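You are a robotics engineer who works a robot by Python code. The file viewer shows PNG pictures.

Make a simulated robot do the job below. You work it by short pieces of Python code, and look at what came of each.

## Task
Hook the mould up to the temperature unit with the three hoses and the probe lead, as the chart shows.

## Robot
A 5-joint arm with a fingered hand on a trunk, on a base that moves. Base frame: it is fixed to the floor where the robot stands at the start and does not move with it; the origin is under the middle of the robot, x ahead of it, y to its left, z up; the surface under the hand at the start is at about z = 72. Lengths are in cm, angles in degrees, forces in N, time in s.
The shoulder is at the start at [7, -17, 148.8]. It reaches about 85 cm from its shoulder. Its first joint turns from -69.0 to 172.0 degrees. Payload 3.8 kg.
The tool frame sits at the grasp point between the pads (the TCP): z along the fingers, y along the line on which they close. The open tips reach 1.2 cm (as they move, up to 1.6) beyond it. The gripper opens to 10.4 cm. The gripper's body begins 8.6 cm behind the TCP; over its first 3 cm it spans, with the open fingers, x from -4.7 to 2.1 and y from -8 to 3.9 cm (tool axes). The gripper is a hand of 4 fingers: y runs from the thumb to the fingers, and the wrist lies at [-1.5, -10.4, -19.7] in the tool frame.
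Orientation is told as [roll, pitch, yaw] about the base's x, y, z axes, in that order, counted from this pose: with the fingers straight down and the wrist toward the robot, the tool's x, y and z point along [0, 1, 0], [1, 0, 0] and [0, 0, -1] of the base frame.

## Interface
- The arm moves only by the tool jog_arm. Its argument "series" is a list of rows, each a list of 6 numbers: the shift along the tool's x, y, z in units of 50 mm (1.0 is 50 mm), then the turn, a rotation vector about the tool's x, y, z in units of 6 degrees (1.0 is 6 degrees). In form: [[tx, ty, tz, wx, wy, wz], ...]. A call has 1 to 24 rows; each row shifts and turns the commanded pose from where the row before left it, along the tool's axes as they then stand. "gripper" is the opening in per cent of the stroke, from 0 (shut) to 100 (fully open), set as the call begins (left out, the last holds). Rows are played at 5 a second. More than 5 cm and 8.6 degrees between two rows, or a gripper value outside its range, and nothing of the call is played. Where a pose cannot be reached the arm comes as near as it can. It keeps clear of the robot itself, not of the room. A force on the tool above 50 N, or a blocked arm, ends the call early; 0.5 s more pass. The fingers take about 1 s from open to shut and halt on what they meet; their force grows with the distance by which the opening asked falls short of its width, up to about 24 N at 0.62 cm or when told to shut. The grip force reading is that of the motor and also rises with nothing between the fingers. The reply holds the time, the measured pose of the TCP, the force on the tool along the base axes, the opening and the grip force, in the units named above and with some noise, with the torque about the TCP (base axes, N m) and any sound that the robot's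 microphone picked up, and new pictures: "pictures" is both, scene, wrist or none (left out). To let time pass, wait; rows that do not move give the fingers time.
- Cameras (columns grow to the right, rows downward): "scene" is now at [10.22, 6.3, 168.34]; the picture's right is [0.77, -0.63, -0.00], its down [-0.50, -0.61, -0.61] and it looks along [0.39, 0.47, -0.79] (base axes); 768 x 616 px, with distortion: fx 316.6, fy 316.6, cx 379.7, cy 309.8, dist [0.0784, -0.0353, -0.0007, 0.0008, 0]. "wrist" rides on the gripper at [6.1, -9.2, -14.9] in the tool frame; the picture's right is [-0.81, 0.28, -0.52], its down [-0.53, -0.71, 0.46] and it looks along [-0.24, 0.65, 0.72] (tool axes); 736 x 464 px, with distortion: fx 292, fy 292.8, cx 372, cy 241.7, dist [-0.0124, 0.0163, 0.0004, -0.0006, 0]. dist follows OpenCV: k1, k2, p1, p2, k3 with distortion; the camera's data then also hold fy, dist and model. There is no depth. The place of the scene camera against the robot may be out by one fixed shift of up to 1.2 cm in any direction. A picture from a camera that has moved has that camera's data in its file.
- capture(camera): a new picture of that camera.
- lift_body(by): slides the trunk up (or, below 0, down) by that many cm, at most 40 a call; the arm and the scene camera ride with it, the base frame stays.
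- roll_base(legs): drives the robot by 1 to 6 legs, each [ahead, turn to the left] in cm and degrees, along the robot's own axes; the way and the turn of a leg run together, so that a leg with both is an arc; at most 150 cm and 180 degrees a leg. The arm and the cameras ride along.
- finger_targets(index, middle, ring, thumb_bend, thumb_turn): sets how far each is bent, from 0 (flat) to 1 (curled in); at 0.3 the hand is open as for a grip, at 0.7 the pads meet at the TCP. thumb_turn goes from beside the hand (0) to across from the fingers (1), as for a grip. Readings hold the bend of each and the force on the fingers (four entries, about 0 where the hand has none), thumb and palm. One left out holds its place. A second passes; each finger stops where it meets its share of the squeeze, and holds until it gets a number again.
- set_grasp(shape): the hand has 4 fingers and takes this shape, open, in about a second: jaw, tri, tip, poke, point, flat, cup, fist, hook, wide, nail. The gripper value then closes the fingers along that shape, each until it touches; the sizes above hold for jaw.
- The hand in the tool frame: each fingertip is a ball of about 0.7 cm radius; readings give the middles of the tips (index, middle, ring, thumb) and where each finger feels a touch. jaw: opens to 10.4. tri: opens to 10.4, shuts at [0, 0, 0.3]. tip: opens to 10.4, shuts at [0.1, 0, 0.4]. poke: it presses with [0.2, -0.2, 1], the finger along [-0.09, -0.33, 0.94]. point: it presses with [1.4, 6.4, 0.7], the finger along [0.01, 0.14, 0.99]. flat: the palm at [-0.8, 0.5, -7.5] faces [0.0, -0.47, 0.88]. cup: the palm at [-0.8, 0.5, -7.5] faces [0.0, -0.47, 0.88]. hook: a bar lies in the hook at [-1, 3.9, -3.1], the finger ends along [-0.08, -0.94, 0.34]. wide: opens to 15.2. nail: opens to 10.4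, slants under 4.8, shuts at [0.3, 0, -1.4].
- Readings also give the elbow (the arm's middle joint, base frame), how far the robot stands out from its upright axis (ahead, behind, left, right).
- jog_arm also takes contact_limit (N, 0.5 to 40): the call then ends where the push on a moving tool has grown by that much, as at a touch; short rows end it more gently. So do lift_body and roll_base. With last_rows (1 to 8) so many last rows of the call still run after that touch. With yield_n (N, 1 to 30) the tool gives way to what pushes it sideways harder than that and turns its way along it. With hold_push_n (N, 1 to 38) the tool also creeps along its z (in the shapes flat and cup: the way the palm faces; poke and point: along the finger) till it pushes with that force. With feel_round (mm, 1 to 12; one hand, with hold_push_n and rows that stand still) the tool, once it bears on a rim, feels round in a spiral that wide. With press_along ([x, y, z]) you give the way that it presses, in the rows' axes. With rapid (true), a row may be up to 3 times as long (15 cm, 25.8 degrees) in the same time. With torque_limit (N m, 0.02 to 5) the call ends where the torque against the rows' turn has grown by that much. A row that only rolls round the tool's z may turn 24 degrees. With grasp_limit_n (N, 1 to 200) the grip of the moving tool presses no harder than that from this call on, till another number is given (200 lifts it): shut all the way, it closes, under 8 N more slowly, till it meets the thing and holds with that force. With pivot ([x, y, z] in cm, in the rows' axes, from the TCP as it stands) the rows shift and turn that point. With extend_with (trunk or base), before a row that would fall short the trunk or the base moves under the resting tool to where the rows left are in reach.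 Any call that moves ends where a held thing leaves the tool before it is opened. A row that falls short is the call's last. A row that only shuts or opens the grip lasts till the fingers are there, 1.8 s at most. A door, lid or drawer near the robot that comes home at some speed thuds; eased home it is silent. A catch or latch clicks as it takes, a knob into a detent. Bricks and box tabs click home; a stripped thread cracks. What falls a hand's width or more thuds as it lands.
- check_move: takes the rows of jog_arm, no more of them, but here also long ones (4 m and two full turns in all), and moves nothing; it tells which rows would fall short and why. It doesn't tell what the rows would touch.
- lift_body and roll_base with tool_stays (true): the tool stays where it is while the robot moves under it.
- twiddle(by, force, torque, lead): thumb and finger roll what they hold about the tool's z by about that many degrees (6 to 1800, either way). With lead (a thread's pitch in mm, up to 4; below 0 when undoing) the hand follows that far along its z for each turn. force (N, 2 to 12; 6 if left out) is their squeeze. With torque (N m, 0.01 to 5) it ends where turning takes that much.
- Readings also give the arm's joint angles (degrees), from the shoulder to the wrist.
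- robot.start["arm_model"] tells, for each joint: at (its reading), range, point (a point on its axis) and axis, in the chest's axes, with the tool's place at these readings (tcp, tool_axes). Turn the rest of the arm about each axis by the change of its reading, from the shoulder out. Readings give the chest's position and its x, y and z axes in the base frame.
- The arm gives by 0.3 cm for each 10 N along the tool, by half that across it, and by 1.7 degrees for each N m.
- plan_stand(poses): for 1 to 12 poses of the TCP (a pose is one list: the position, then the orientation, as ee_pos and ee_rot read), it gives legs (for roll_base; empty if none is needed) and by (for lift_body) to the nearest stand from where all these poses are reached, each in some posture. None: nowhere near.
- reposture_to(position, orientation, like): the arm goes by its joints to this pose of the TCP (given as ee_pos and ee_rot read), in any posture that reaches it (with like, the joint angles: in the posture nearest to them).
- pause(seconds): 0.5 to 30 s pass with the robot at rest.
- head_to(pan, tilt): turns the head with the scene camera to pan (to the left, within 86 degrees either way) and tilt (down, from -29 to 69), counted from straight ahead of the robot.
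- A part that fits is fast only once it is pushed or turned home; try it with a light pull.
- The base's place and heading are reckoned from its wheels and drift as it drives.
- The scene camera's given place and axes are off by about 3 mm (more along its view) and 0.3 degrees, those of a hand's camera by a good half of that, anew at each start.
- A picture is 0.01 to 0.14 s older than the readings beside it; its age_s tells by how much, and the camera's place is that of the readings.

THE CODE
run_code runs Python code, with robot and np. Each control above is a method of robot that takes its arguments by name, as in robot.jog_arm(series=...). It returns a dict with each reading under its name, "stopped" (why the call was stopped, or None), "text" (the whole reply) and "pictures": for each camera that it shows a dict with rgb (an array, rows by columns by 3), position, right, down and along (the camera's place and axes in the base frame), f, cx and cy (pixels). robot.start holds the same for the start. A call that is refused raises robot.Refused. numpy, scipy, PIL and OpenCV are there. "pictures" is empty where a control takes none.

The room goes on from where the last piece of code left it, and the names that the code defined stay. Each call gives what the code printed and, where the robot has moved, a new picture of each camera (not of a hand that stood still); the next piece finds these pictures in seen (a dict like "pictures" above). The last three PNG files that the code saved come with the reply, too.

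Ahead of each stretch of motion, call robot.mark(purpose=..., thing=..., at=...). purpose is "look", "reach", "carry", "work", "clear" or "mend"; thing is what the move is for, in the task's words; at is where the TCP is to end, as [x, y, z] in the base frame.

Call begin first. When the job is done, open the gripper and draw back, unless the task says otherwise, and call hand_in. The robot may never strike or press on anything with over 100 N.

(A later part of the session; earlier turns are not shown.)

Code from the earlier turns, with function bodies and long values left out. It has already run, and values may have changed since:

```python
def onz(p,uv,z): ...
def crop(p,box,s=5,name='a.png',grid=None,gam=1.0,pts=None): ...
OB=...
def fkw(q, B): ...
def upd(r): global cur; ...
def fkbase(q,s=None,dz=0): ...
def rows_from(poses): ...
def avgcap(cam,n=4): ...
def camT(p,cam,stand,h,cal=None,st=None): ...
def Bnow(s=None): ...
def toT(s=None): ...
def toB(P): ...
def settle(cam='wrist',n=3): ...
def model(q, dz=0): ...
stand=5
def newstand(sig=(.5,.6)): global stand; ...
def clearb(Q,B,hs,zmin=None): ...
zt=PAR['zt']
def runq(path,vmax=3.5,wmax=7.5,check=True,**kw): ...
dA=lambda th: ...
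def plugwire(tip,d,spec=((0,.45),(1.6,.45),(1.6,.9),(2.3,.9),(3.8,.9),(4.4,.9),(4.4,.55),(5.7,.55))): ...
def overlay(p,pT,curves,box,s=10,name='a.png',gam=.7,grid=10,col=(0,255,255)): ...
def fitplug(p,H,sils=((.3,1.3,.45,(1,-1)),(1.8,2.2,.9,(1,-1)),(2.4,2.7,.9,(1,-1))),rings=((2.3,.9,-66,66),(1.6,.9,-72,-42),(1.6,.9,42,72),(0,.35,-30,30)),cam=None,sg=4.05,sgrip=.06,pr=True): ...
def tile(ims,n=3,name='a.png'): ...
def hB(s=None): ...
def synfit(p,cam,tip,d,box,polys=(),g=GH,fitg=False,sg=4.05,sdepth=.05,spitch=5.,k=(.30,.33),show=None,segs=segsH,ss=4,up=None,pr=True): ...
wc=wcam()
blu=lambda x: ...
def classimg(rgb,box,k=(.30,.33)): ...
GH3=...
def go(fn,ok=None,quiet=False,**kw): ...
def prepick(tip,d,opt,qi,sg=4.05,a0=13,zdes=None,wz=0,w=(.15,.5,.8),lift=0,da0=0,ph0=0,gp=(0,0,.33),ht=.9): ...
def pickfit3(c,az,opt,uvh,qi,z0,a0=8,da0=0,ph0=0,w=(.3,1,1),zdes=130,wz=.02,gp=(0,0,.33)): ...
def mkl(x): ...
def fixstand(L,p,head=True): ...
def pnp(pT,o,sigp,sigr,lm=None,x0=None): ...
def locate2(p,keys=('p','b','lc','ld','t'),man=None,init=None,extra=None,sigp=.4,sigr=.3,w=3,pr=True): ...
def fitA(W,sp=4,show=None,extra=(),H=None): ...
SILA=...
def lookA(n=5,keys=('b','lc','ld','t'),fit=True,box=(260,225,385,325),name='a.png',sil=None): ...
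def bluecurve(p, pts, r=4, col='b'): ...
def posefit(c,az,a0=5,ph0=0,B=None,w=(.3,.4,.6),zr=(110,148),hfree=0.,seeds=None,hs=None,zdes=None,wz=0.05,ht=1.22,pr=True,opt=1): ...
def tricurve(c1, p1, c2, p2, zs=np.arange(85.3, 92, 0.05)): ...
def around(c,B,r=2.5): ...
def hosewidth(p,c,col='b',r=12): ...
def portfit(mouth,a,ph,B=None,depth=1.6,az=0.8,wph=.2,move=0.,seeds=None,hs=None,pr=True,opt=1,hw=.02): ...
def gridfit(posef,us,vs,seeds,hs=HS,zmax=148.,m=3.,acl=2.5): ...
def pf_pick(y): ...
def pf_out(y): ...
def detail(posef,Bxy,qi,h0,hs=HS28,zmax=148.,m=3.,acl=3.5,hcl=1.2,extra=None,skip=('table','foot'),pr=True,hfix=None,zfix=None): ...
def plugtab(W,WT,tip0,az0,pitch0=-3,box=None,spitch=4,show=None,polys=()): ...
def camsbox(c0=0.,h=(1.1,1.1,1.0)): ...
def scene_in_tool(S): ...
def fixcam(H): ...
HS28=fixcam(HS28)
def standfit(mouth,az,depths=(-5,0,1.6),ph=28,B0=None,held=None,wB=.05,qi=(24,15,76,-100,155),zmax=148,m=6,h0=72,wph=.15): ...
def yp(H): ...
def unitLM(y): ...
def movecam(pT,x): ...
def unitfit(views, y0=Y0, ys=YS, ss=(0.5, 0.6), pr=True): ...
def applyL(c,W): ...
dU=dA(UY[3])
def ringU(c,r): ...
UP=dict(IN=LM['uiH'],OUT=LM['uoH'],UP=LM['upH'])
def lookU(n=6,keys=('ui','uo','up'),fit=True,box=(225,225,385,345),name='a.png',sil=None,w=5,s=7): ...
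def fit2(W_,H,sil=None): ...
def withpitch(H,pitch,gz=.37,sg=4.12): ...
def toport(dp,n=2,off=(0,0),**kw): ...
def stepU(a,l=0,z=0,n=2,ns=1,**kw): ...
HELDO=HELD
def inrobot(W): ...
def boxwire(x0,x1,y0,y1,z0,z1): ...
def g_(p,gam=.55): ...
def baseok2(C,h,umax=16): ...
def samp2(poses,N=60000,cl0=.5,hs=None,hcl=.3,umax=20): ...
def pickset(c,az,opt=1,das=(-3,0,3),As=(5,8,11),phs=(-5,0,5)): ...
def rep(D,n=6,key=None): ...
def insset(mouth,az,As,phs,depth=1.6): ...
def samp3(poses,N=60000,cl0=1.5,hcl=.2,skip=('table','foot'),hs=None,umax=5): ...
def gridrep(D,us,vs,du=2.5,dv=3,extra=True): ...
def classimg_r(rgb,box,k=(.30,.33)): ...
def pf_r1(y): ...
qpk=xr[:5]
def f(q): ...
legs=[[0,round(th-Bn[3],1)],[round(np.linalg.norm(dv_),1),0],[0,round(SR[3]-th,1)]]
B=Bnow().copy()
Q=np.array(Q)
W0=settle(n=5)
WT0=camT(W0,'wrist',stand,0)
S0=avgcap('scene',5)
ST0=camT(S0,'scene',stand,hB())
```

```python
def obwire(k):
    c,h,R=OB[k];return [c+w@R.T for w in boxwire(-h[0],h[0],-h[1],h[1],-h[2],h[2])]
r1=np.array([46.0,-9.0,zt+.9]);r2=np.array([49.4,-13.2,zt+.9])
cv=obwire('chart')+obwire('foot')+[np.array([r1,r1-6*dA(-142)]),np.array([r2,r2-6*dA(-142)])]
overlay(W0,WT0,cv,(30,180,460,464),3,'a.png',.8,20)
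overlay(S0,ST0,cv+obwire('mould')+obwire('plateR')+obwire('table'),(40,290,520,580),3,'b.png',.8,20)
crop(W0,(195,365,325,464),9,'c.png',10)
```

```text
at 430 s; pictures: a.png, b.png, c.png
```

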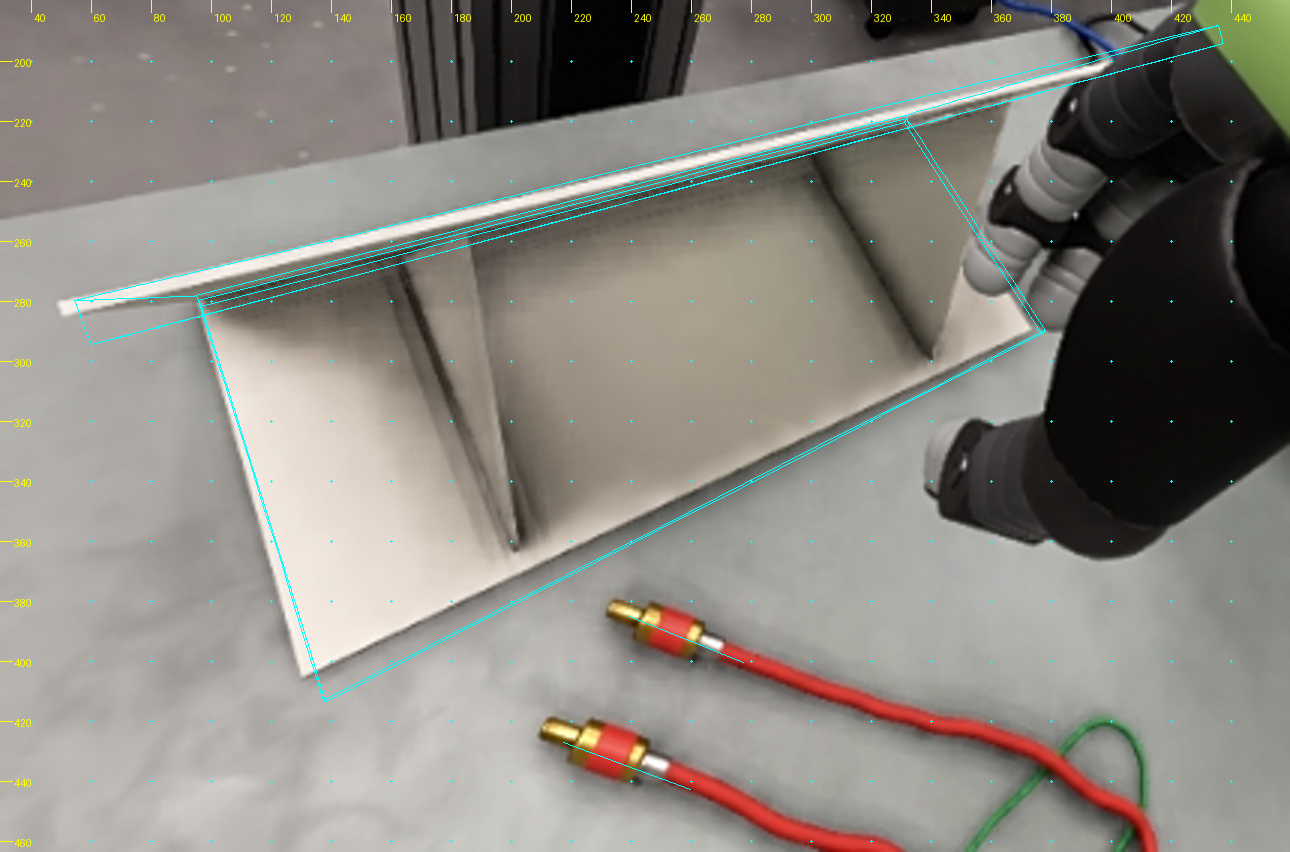

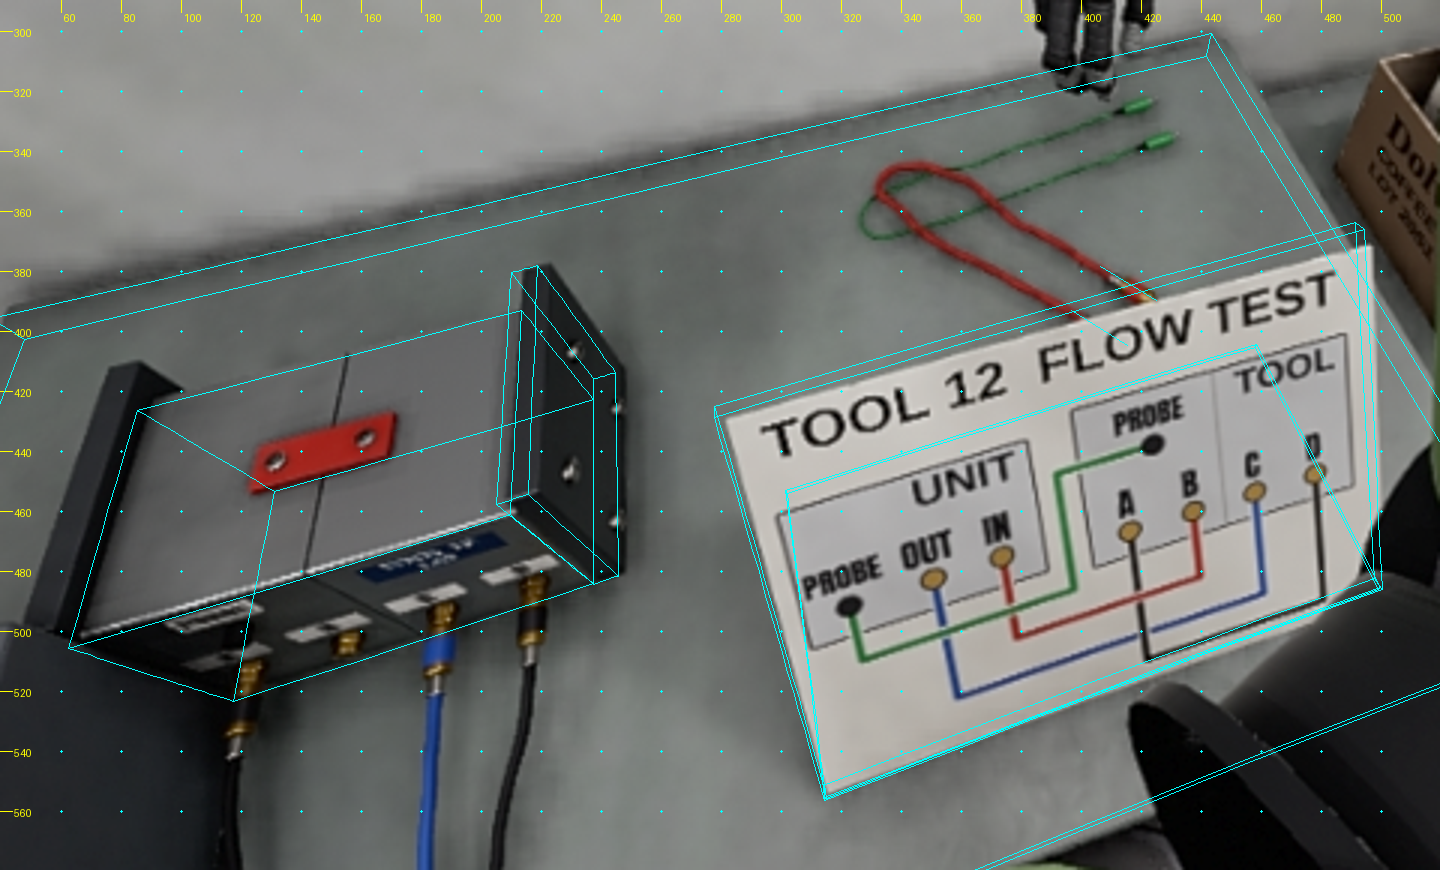

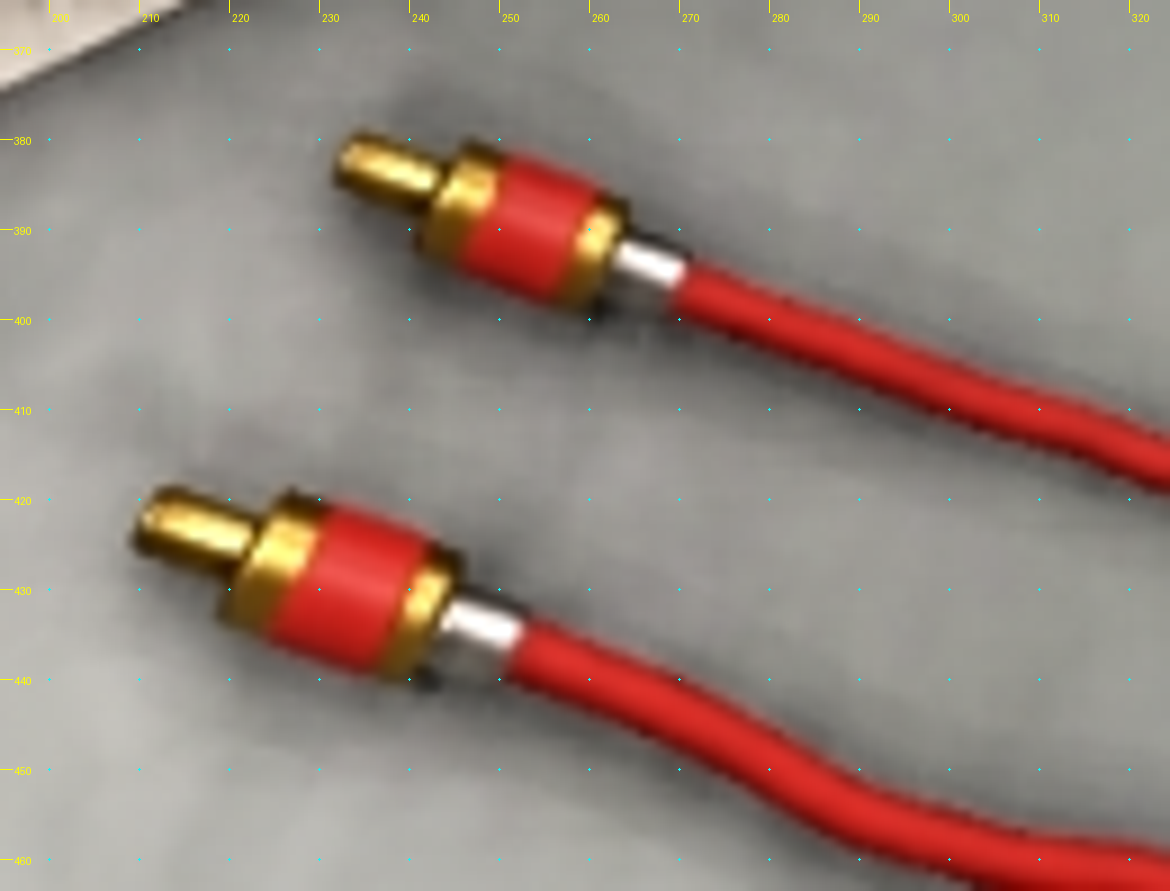

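```python
classimg_b=classimg
def classimg_r(rgb,box,k=None):
    x=rgb[box[1]:box[3],box[0]:box[2]].astype(float);R_,G_,B_=x[...,0],x[...,1],x[...,2]
    c0=(R_-G_)/(R_+G_+5);c1=(G_-B_)/(G_+B_+8)
    return np.clip((c0-.2)/.3,0,1),np.clip((c1-.12)/.26,0,1)
classimg=classimg_r
print(onz(WT0,(232,382),zt+.9),onz(WT0,(270,395.5),zt+.9),onz(WT0,(210,422),zt+.9),onz(WT0,(252,436.5),zt+.9))
sh=[]
t1=onz(WT0,(232,382),zt+.9);e=t1-onz(WT0,(270,395.5),zt+.9);az=np.degrees(np.arctan2(e[1],e[0]));print(az,np.linalg.norm(e))
t1,d1=plugtab(W0,WT0,t1,az,pitch0=0,box=(226,374,278,404),spitch=2,show=sh)
t2=onz(WT0,(210,422),zt+.9);e=t2-onz(WT0,(252,436.5),zt+.9);az=np.degrees(np.arctan2(e[1],e[0]));print(az,np.linalg.norm(e))
t2,d2=plugtab(W0,WT0,t2,az,pitch0=0,box=(204,412,260,446),spitch=2,show=sh)
tile(sh,3,'a.png')
q,drop,x=prepick(t1,d1,1,qpk,sg=4.12,a0=8.5,gp=(0,-.12,.33),ht=.9,zdes=117)
```

```text
[45.12 -9.7  86.01] [49.58 -5.92 86.01] [ 48.34 -13.75  86.01] [ 52.9  -10.03  86.01]
-139.7998068656058 5.841661543830656
x [-0.17 -0.01  0.    1.8  -0.64] +- [0.01 0.01 0.01 0.34 0.62] g  cost 437 tip [45.22 -9.54 85.99] d [-0.78 -0.62 -0.01]
   az -141.6 pitch -0.6 grip [48.45 -6.99 86.04]
-140.8180833697906 5.882441172476535
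x [-0.14  0.03  0.    0.81 -0.86] +- [0.01 0.01 0.01 0.26 0.6 ] g  cost 538 tip [ 48.41 -13.62  85.98] d [-0.78 -0.62 -0.01]
   az -141.6 pitch -0.9 grip [ 51.64 -11.06  86.04]
q [-63.  140.9  83.1  62.9  42.3] trunk 118.75 (drop 28.80) da -0.5 a 8.5 phi -0.0 arm cl 6.1 err 0.000
at 430 s; pictures: a.png
```

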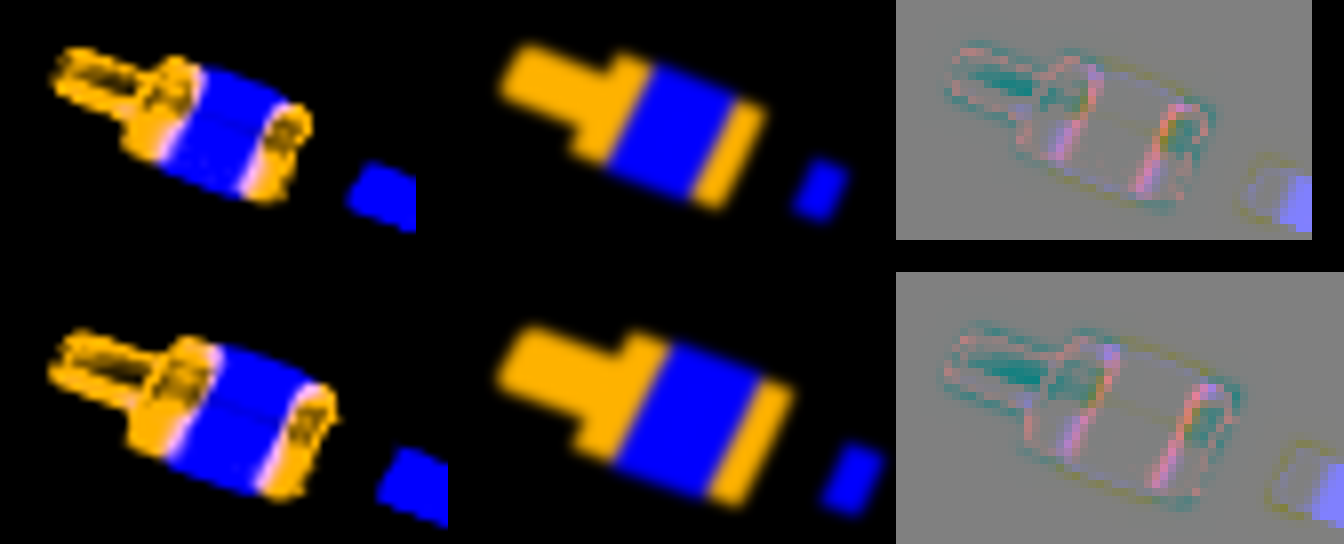

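```python
B=Bnow().copy()
for z in np.arange(147,118,-4).tolist()+[118.75]:
    p,R,c,a=clearb(np.array([q]),[B[0],B[1],z,B[3]],HS28);print(z,p[0].round(1),c.round(1),a.round(1))
pts=fkw(q,[B[0],B[1],118.75,B[3]])[2];print(pts.round(1))
print(HS28.round(1))
```

```text
147 [ 48.2  -6.9 114.5] [6.9] [18.8]
143 [ 48.2  -6.9 110.5] [6.] [18.8]
139 [ 48.2  -6.9 106.5] [6.] [18.7]
135 [ 48.2  -6.9 102.5] [6.5] [16.]
131 [48.2 -6.9 98.5] [6.5] [13.6]
127 [48.2 -6.9 94.5] [6.5] [11.2]
123 [48.2 -6.9 90.5] [4.2] [8.8]
119 [48.2 -6.9 86.5] [0.2] [6.3]
118.75 [48.2 -6.9 86.3] [-0.1] [6.1]
[[  8.5   5.6 118.8]
 [ 10.6  -1.  118.8]
 [ 40.8 -13.8 128.1]
 [ 58.2 -12.4 105.6]
 [ 55.6 -10.2 101.2]]
[[  0.9   2.2   0.4   0.7]
 [  0.9   2.6  -0.2   0.7]
 [  1.    3.   -0.8   0.8]
 [  1.    3.4  -1.4   0.8]
 [  1.    3.5  -2.3   0.8]
 [  1.1   3.7  -3.1   0.9]
 [  1.1   3.8  -4.    0.9]
 [  1.1   3.3  -5.3   1. ]
 [  1.1   2.9  -6.7   1. ]
 [  1.1   2.6  -8.    1.1]
 [ -0.9   2.2   0.4   0.7]
 [ -0.9   2.6  -0.2   0.7]
 [ -0.9   3.   -0.8   0.8]
 [ -0.9   3.4  -1.4   0.8]
 [ -0.9   3.5  -2.3   0.8]
 [ -0.9   3.7  -3.1   0.9]
 [ -0.9   3.8  -4.    0.9]
 [ -0.9   3.3  -5.3   1. ]
 [ -0.9   2.9  -6.7   1. ]
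 [ -0.9   2.6  -8.    1.1]
 [ -2.5  -0.8  -5.1   0.7]
 [ -2.5  -0.6  -4.5   0.7]
 [ -2.6  -0.4  -3.8   0.8]
 [ -2.6  -0.2  -3.2   0.8]
 [ -2.6   0.5  -3.4   0.8]
 [ -2.7   1.3  -3.6   0.9]
 [ -2.7   2.   -3.8   0.9]
 [ -2.8   2.2  -5.2   1. ]
 [ -2.8   2.4  -6.6   1. ]
 [ -2.9   2.6  -8.    1.1]
 [  0.   -2.2   0.3   0.8]
 [  0.   -2.6  -0.4   0.8]
 [  0.   -3.   -1.1   0.8]
 [  0.   -3.4  -1.8   0.9]
 [  0.   -3.8  -2.7   1. ]
 [  0.   -4.1  -3.9   1. ]
 [  0.   -4.4  -5.    1.1]
 [  0.   -4.1  -6.5   1.3]
 [  0.   -4.1  -8.    1.6]
 [  0.   -4.   -9.5   1.8]
 [  0.4   0.8  -9.    1.9]
 [  0.3  -1.1 -10.5   2. ]
 [  0.3  -3.1 -12.    2.1]
 [  0.2  -5.  -13.5   2.2]
 [ -3.    0.8  -9.    1.7]
 [ -2.9  -1.1 -10.5   1.9]
 [ -2.9  -3.1 -12.    2. ]
 [ -2.8  -5.  -13.5   2.2]
 [ -1.5  -7.2 -15.3   4. ]
 [ -1.5  -8.8 -17.5   4.2]
 [ -1.5 -10.4 -19.7   4.5]
 [  6.2  -9.4 -15.4   1.1]
 [  6.7 -10.2 -16.4   1.4]]
at 430 s; pictures: none, as the robot has not moved
```

```python
r=runq([cur.q,q],vmax=2.5,wmax=5)
hh=toT()[0][2]-(zt+1.22+3.5);print(hh)
r=go('lift_body',by=-round(hh,2))
W1=settle(n=5);WT1=camT(W1,'wrist',stand,0);print(toT()[0],Bnow())
overlay(W1,WT1,plugwire(t1,d1)+plugwire(t2,d2),(180,200,420,400),5,'a.png',.8,20)
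```

```text
rows 4
stopped None; time_s 431.0; ee_pos [48.91, 3.58, 115.01]; ee_rot [8.8, 0.2, 140.8]; force [0.6, -0.3, 0.1]; torque [0.02, -0.01, 0.01]
finger_gap 2.89; gripper_force 0.1; finger forces [0.0, 0.0, 0.0, 0.0, 0.0, 0.1]
fingertips [[0.9, 2.07, 0.48], [-0.89, 2.31, 0.39], [-2.48, -0.71, -5.46], [0.02, -2.25, 0.33]]
joint angles [-63.1, 141.0, 0.0, 83.0, 0.0, 62.7, 42.2]; chest position [-3.89, 11.76, 147.65]; 
  >> joints allow a turn about the tool's z of: [0.0, 0.0]
q err [-0.1   0.12 -0.1  -0.24 -0.05]
25.178944637126676
[lift_body] stopped None; time_s 434.4; ee_pos [48.75, 3.59, 89.89]; ee_rot [8.7, 0.4, 140.9]; force [0.1, 0.0, -0.1]; torque [0.0, -0.02, -0.01]
finger_gap 2.89; gripper_force 0.1; finger forces [0.0, 0.0, 0.0, 0.1, 0.0, 0.0]
fingertips [[0.9, 2.07, 0.48], [-0.89, 2.31, 0.39], [-2.48, -0.71, -5.46], [-0.01, -2.22, 0.31]]
joint angles [-63.3, 141.0, 0.0, 83.2, 0.0, 62.4, 42.1]; chest position [-3.89, 11.88, 122.65]; 
[48.62 -6.83 90.09] [ -1.16  13.13 122.65  17.78]
at 434 s; pictures: scene, wrist, a.png
```

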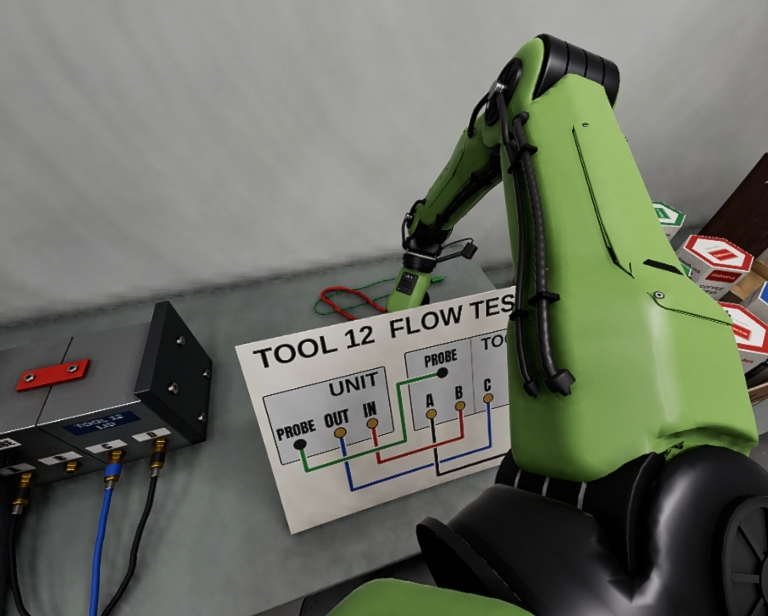

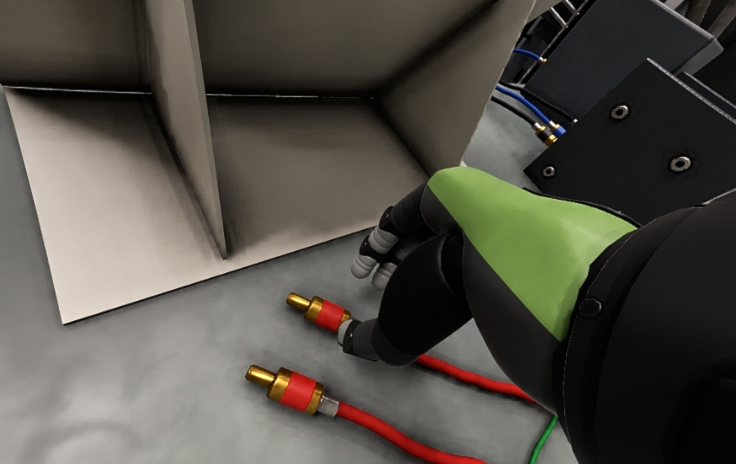

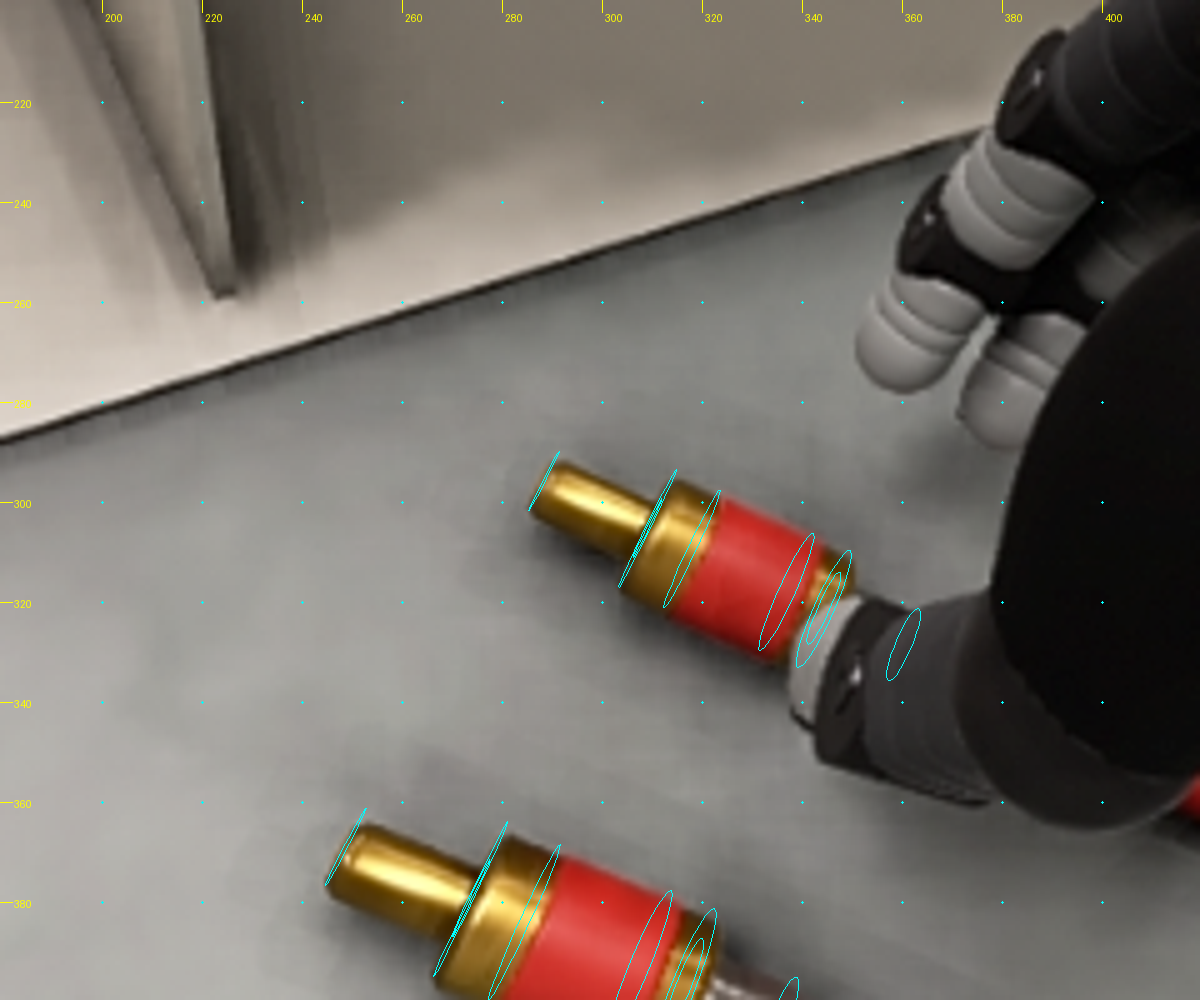

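```python
sh=[]
thumbpoly=[(336,345),(337,326),(343,318),(353,316),(400,310),(400,370),(336,370)]
t1,d1=plugtab(W1,WT1,t1,-141.6,pitch0=-.5,box=(280,286,358,338),spitch=1.5,show=sh,polys=[thumbpoly])
t2,d2=plugtab(W1,WT1,t2,-141.6,pitch0=-.5,box=(238,356,345,425),spitch=1.5,show=sh)
tile(sh,3,'a.png')
q,drop,x=prepick(t1,d1,1,cur.q,sg=4.12,a0=8.5,gp=(0,-.12,.33),ht=.9,zdes=118.7,wz=.5,w=(1.,.5,.8))
print(cur.q,model(q)[0]-toT()[0])
```

```text
x [-0.05 -0.1   0.   -0.78  1.66] +- [0.   0.01 0.01 0.25 0.38] g  cost 552 tip [45.34 -9.61 86.05] d [-0.78 -0.63  0.02]
   az -140.8 pitch 1.2 grip [48.54 -7.01 85.96]
x [-0.07 -0.11  0.   -0.37  0.94] +- [0.   0.   0.01 0.1  0.28] g  cost 1152 tip [ 48.54 -13.67  86.02] d [-0.78 -0.63  0.01]
   az -141.2 pitch 0.4 grip [ 51.76 -11.09  85.98]
q [-63.1 140.5  83.2  63.2  40.5] trunk 118.70 (drop 3.95) da -0.3 a 7.7 phi -0.6 arm cl 6.1 err 0.005
[-63.3 141.   83.2  62.4  42.1] [-0.12 -0.06  0.2 ]
at 434 s; pictures: none, as the robot has not moved
```

```python
r=go('jog_arm',series=rows_from([fkbase(cur.q),fkbase(q)]),quiet=True)
W=settle(n=3);Pn,Rn=toT();gp=Pn+Rn@np.array([0,-.12,.33]);c=t1-4.12*d1;print(gp,c,gp-c)
r=go('lift_body',by=round(zt+.9-gp[2],2),contact_limit=3,ok='contact')
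W2=settle(n=5);WT2=camT(W2,'wrist',stand,0);Pn,Rn=toT();gp=Pn+Rn@np.array([0,-.12,.33]);print(gp,gp-c)
overlay(W2,WT2,plugwire(t1,d1),(270,220,420,370),7,'a.png',.8,20)
```

```text
[48.56 -7.02 89.78] [48.54 -7.01 85.96] [ 0.02 -0.01  3.82]
[lift_body] stopped None; time_s 438.1; ee_pos [48.77, 3.32, 86.28]; ee_rot [8.2, -0.5, 141.8]; force [-0.3, -0.4, 0.4]; torque [-0.01, -0.01, 0.0]
finger_gap 2.89; gripper_force 0.0; finger forces [0.0, 0.8, 0.1, 0.0, 0.0, 0.1]
fingertips [[0.9, 2.07, 0.48], [-0.89, 2.31, 0.39], [-2.48, -0.71, -5.46], [-0.01, -2.22, 0.31]]
joint angles [-63.2, 140.7, 0.0, 82.9, 0.0, 63.4, 40.7]; chest position [-3.9, 11.87, 118.87]; 
  >> touch: [-, [-1.21, 2.02, 1.16], -, -]
[48.33 -6.9  86.03] [-0.21  0.1   0.06]
at 438 s; pictures: scene, wrist, a.png
```

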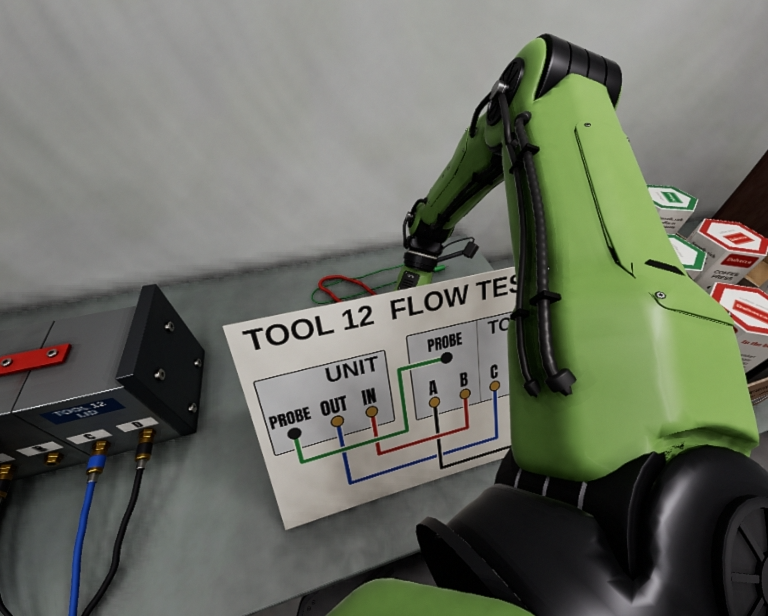

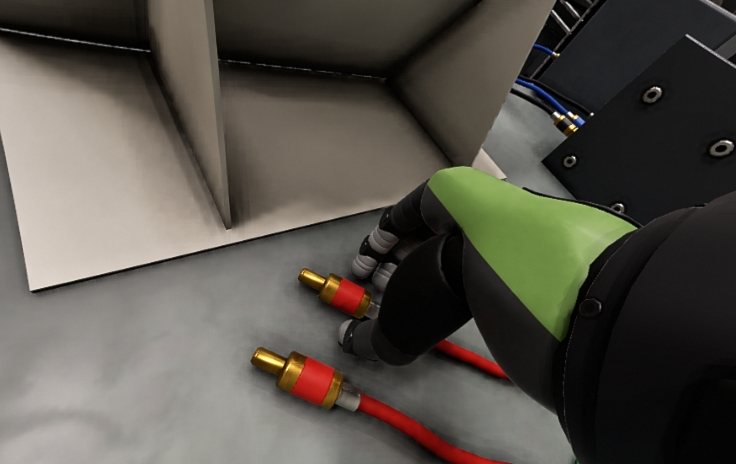

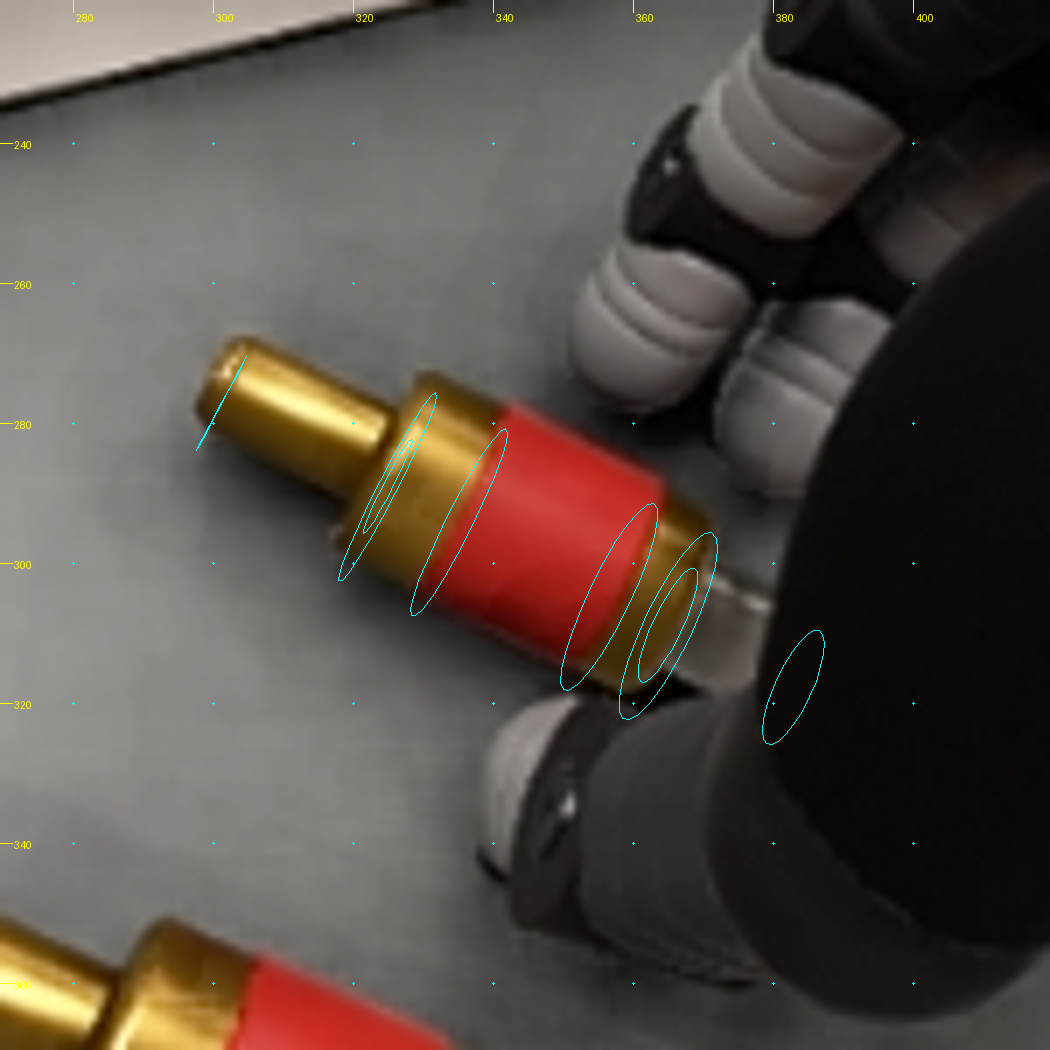

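```python
tp=[(336,345),(339,324),(348,318),(376,316),(378,290),(385,270),(400,270),(400,370),(336,370)]
t1b,d1b=plugtab(W2,WT2,t1+[0,0.1,0],-141,pitch0=0,box=(292,262,380,322),spitch=1.5,polys=[tp])
Pn,Rn=toT();print('in tool: grip',(Rn.T@(t1b-4.12*d1b-Pn)).round(2),'d',(Rn.T@d1b).round(3),'tip',(Rn.T@(t1b-Pn)).round(2));print(HELDO,SILA)
```

```text
x [ 0.21  0.13 -0.   -1.18  1.74] +- [0.   0.   0.01 0.22 0.31] g  cost 898 tip [45.13 -9.58 86.1 ] d [-0.76 -0.65  0.03]
   az -139.8 pitch 1.7 grip [48.27 -6.92 85.98]
in tool: grip [ 0.05 -0.1   0.38] d [ 0.99 -0.02  0.11] tip [ 4.14 -0.19  0.83]
{'tip': array([ 3.92, -0.21,  1.4 ]), 'd': array([ 0.97, -0.  ,  0.25]), 'opt': 1} {'sils': ((0.3, 1.4, 0.45, (1, -1)), (1.8, 2.2, 0.87, (1, -1)), (2.5, 3.2, 0.92, (1, -1))), 'rings': ((2.3, 0.9, -60, 60), (3.9, 0.9, -30, 60), (1.6, 0.87, -72, -42), (1.6, 0.87, 42, 72)), 'sg': 4.2}
at 438 s; pictures: none, as the robot has not moved
```

```python
r=go('jog_arm',series=[[0]*6]*10,gripper=0,grasp_limit_n=8)
W3=settle(n=4)
robot.mark(purpose='carry',thing='red hose, first plug to IN',at=toB(UP['IN']-dU*2.5).round(1).tolist() if isinstance(UP,dict) else toB(np.array([17.7,63.7,90.8])).round(1).tolist())
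crop(W3,(270,220,420,370),7,'a.png',20,.8)
```

```text
[jog_arm] stopped None; time_s 441.0; ee_pos [48.75, 3.34, 86.3]; ee_rot [8.2, -0.5, 141.9]; force [-1.4, 0.4, 1.1]; torque [0.01, 0.03, 0.01]
finger_gap 1.33; gripper_force 8.3; finger forces [3.5, 4.5, 0.0, 0.0, 7.0, 0.0]
fingertips [[0.95, 1.18, 0.48], [-0.94, 0.9, 0.37], [-2.45, -0.46, -6.52], [0.02, -1.66, 0.27]]
joint angles [-63.1, 140.7, 0.0, 82.9, 0.0, 63.4, 40.7]; chest position [-3.93, 11.89, 118.87]; 
  >> mean force: [-0.34, -0.08, 1.18]
  >> touch: [[0.84, 0.68, 0.36], [-1.0, 0.37, 0.49], -, [0.08, -1.01, 0.39]]
  >> joints allow a turn about the tool's z of: [20.0, 0.0]
at 441 s; pictures: scene, wrist, a.png
```

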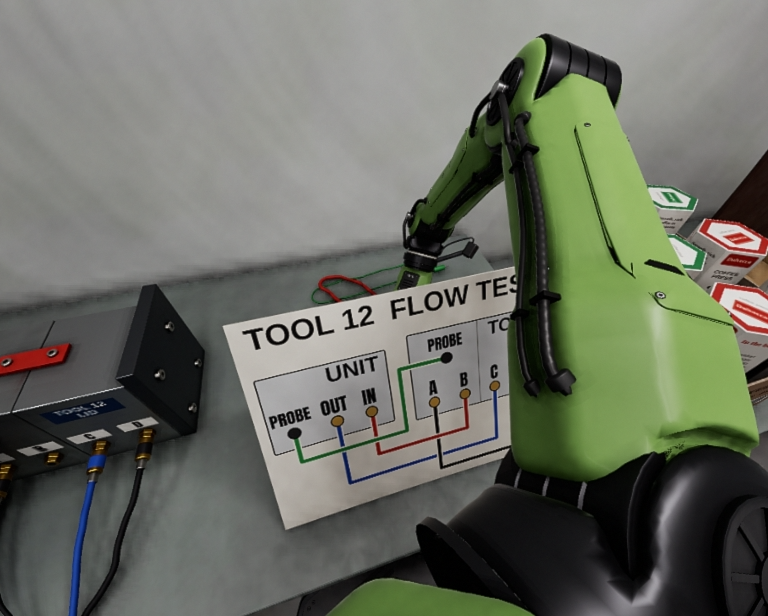

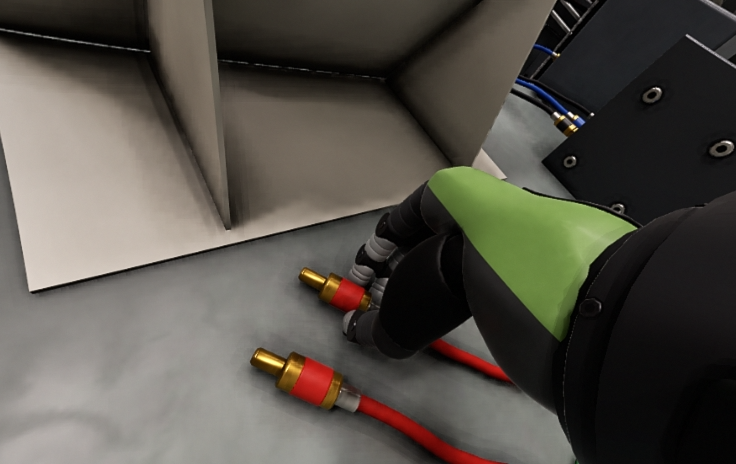

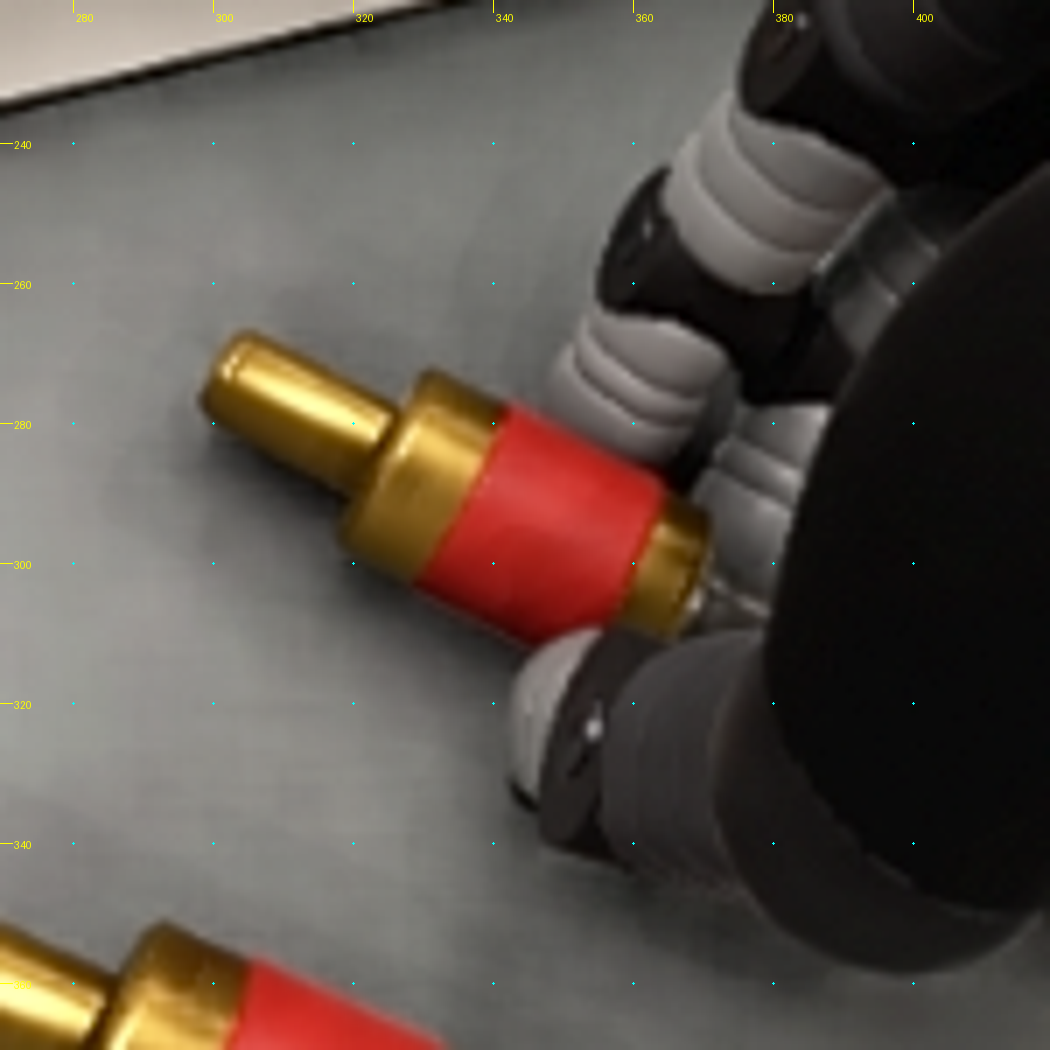

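```python
r=go('lift_body',by=3)
W4=settle(n=6)
H={'tip':np.array([4.14,-.15,.83]),'d':np.array([.99,0,.11])/np.linalg.norm([.99,0,.11]),'opt':1}
for i in range(3): H=fitplug(W4,H,**SILA)
print(yp(H));HELD=H
overlay(W4,wc,plugwire(H['tip'],H['d']),(270,220,420,370),7,'a.png',.8,20)
```

```text
[lift_body] stopped None; time_s 442.0; ee_pos [48.86, 3.45, 89.26]; ee_rot [8.0, -0.8, 141.8]; force [0.6, 0.3, -0.4]; torque [0.02, -0.02, -0.03]
finger_gap 1.32; gripper_force 8.2; finger forces [3.4, 3.6, 0.1, 0.0, 7.1, 0.1]
fingertips [[0.95, 1.18, 0.48], [-0.94, 0.9, 0.37], [-2.45, -0.46, -6.52], [0.02, -1.66, 0.27]]
joint angles [-62.9, 140.4, 0.0, 82.9, 0.0, 63.9, 40.7]; chest position [-3.84, 11.84, 121.61]; 
  >> touch: [[0.94, 0.71, 0.42], [-0.88, 0.4, 0.46], -, [0.01, -1.05, 0.29]]
axial -0.08 side -0.04 depth 0.02 yaw 0.3 pitch(away) 7.0 +-1.4 [ 0.03  0.   -0.11  0.  ] rms 0.45 tip [3.98 0.12 1.28] d [0.97 0.06 0.22]
axial 0.01 side 0.00 depth 0.02 yaw -0.0 pitch(away) 0.0 +-1.4 [ 0.03  0.01 -0.11  0.  ] rms 0.45 tip [3.98 0.13 1.3 ] d [0.97 0.06 0.22]
axial 0.00 side 0.00 depth 0.02 yaw -0.0 pitch(away) -0.5 +-1.4 [ 0.03  0.01 -0.11  0.  ] rms 0.44 tip [3.98 0.13 1.28] d [0.98 0.05 0.21]
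yaw 2.9 pitch 12.2
at 442 s; pictures: scene, wrist, a.png
```

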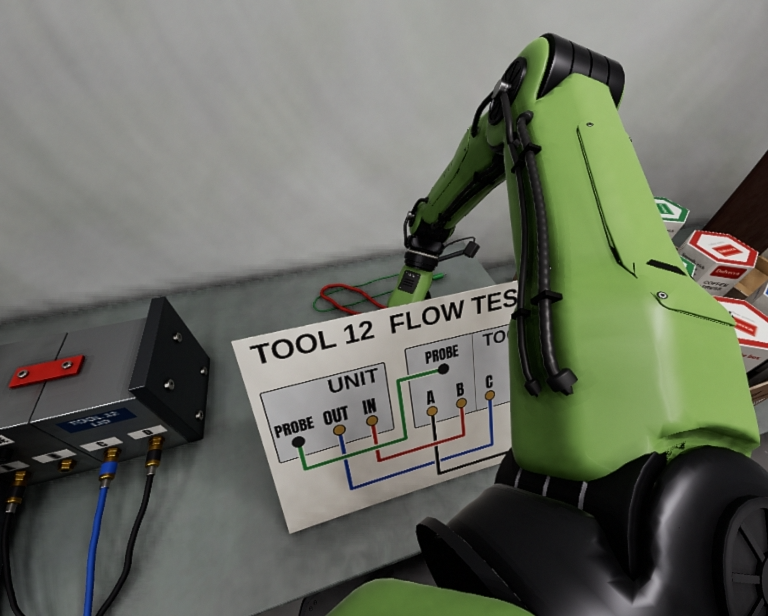

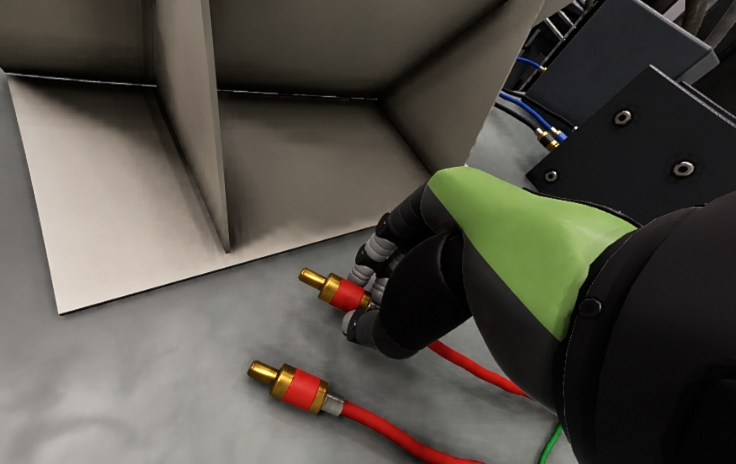

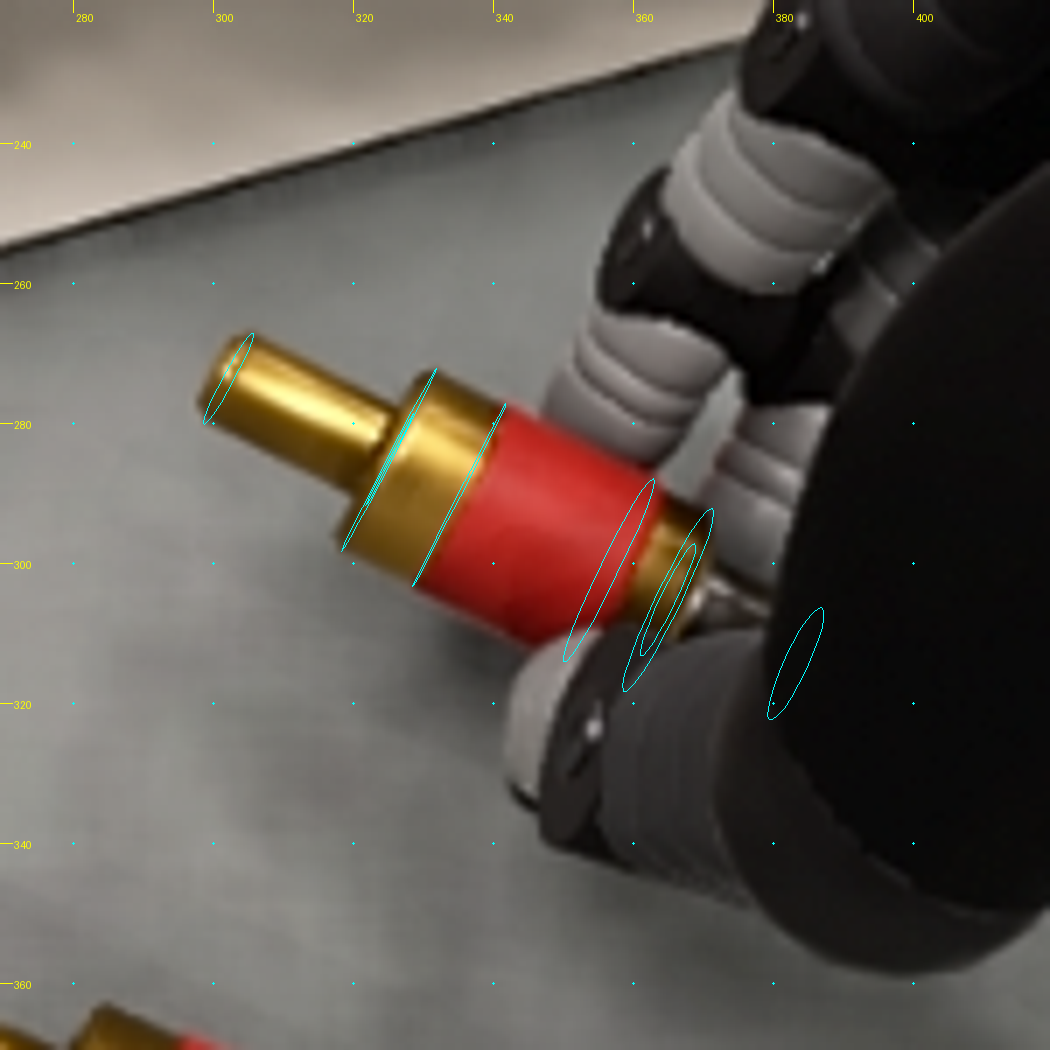

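```python
H0={'tip':np.array([4.14,-.15,.83]),'d':np.array([.99,0,.11])/np.linalg.norm([.99,0,.11]),'opt':1}
for nm,W_ in (('open',W2),('closed',W3),('lifted',W4)):
    H,ang,uv=fit2(W_,H0);print(nm,yp(H),H['tip'].round(2),'img angle %.2f'%ang,uv.round(1).tolist())
    tp=[(336,345),(339,320),(346,311),(354,307),(366,309),(368,292),(360,285),(345,275),(345,250),(400,250),(400,370),(336,370)]
    t,d,_=synfit(W_,wc,H0['tip'],H0['d'],(292,262,380,322),[tp],g=GH3,sg=4.12,sdepth=.02,spitch=20)
    print('   syn',yp({'d':d}))
ims=[crop(W_,(290,258,380,325),7,None,None,.8) for W_ in (W2,W3,W4)];tile(ims,2,'a.png')
```

```text
open yaw 2.3 pitch 13.7 [3.97 0.09 1.33] img angle 25.42 [[301.9, 274.5], [359.6, 301.9]]
x [ 0.   -0.05  0.    1.3  -1.09] +- [0.01 0.01 0.01 0.2  0.39] g  cost 674 tip [ 4.14 -0.22  0.78] d [ 0.99 -0.03  0.1 ]
   syn yaw -1.7 pitch 6.0
closed yaw 2.2 pitch 12.7 [3.98 0.11 1.3 ] img angle 25.78 [[302.0, 274.0], [359.6, 301.8]]
x [ 0.   -0.05  0.    0.32 -0.49] +- [0.01 0.01 0.01 0.2  0.41] g  cost 672 tip [ 4.14 -0.15  0.79] d [ 0.99 -0.01  0.11]
   syn yaw -0.5 pitch 6.1
lifted yaw 2.9 pitch 12.2 [3.98 0.13 1.28] img angle 26.69 [[302.2, 273.5], [359.3, 302.3]]
x [-0.02 -0.05  0.    0.31  0.9 ] +- [0.01 0.01 0.01 0.2  0.42] g  cost 774 tip [ 4.12 -0.1   0.87] d [0.99 0.   0.13]
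   syn yaw 0.2 pitch 7.3
at 442 s; pictures: a.png
```

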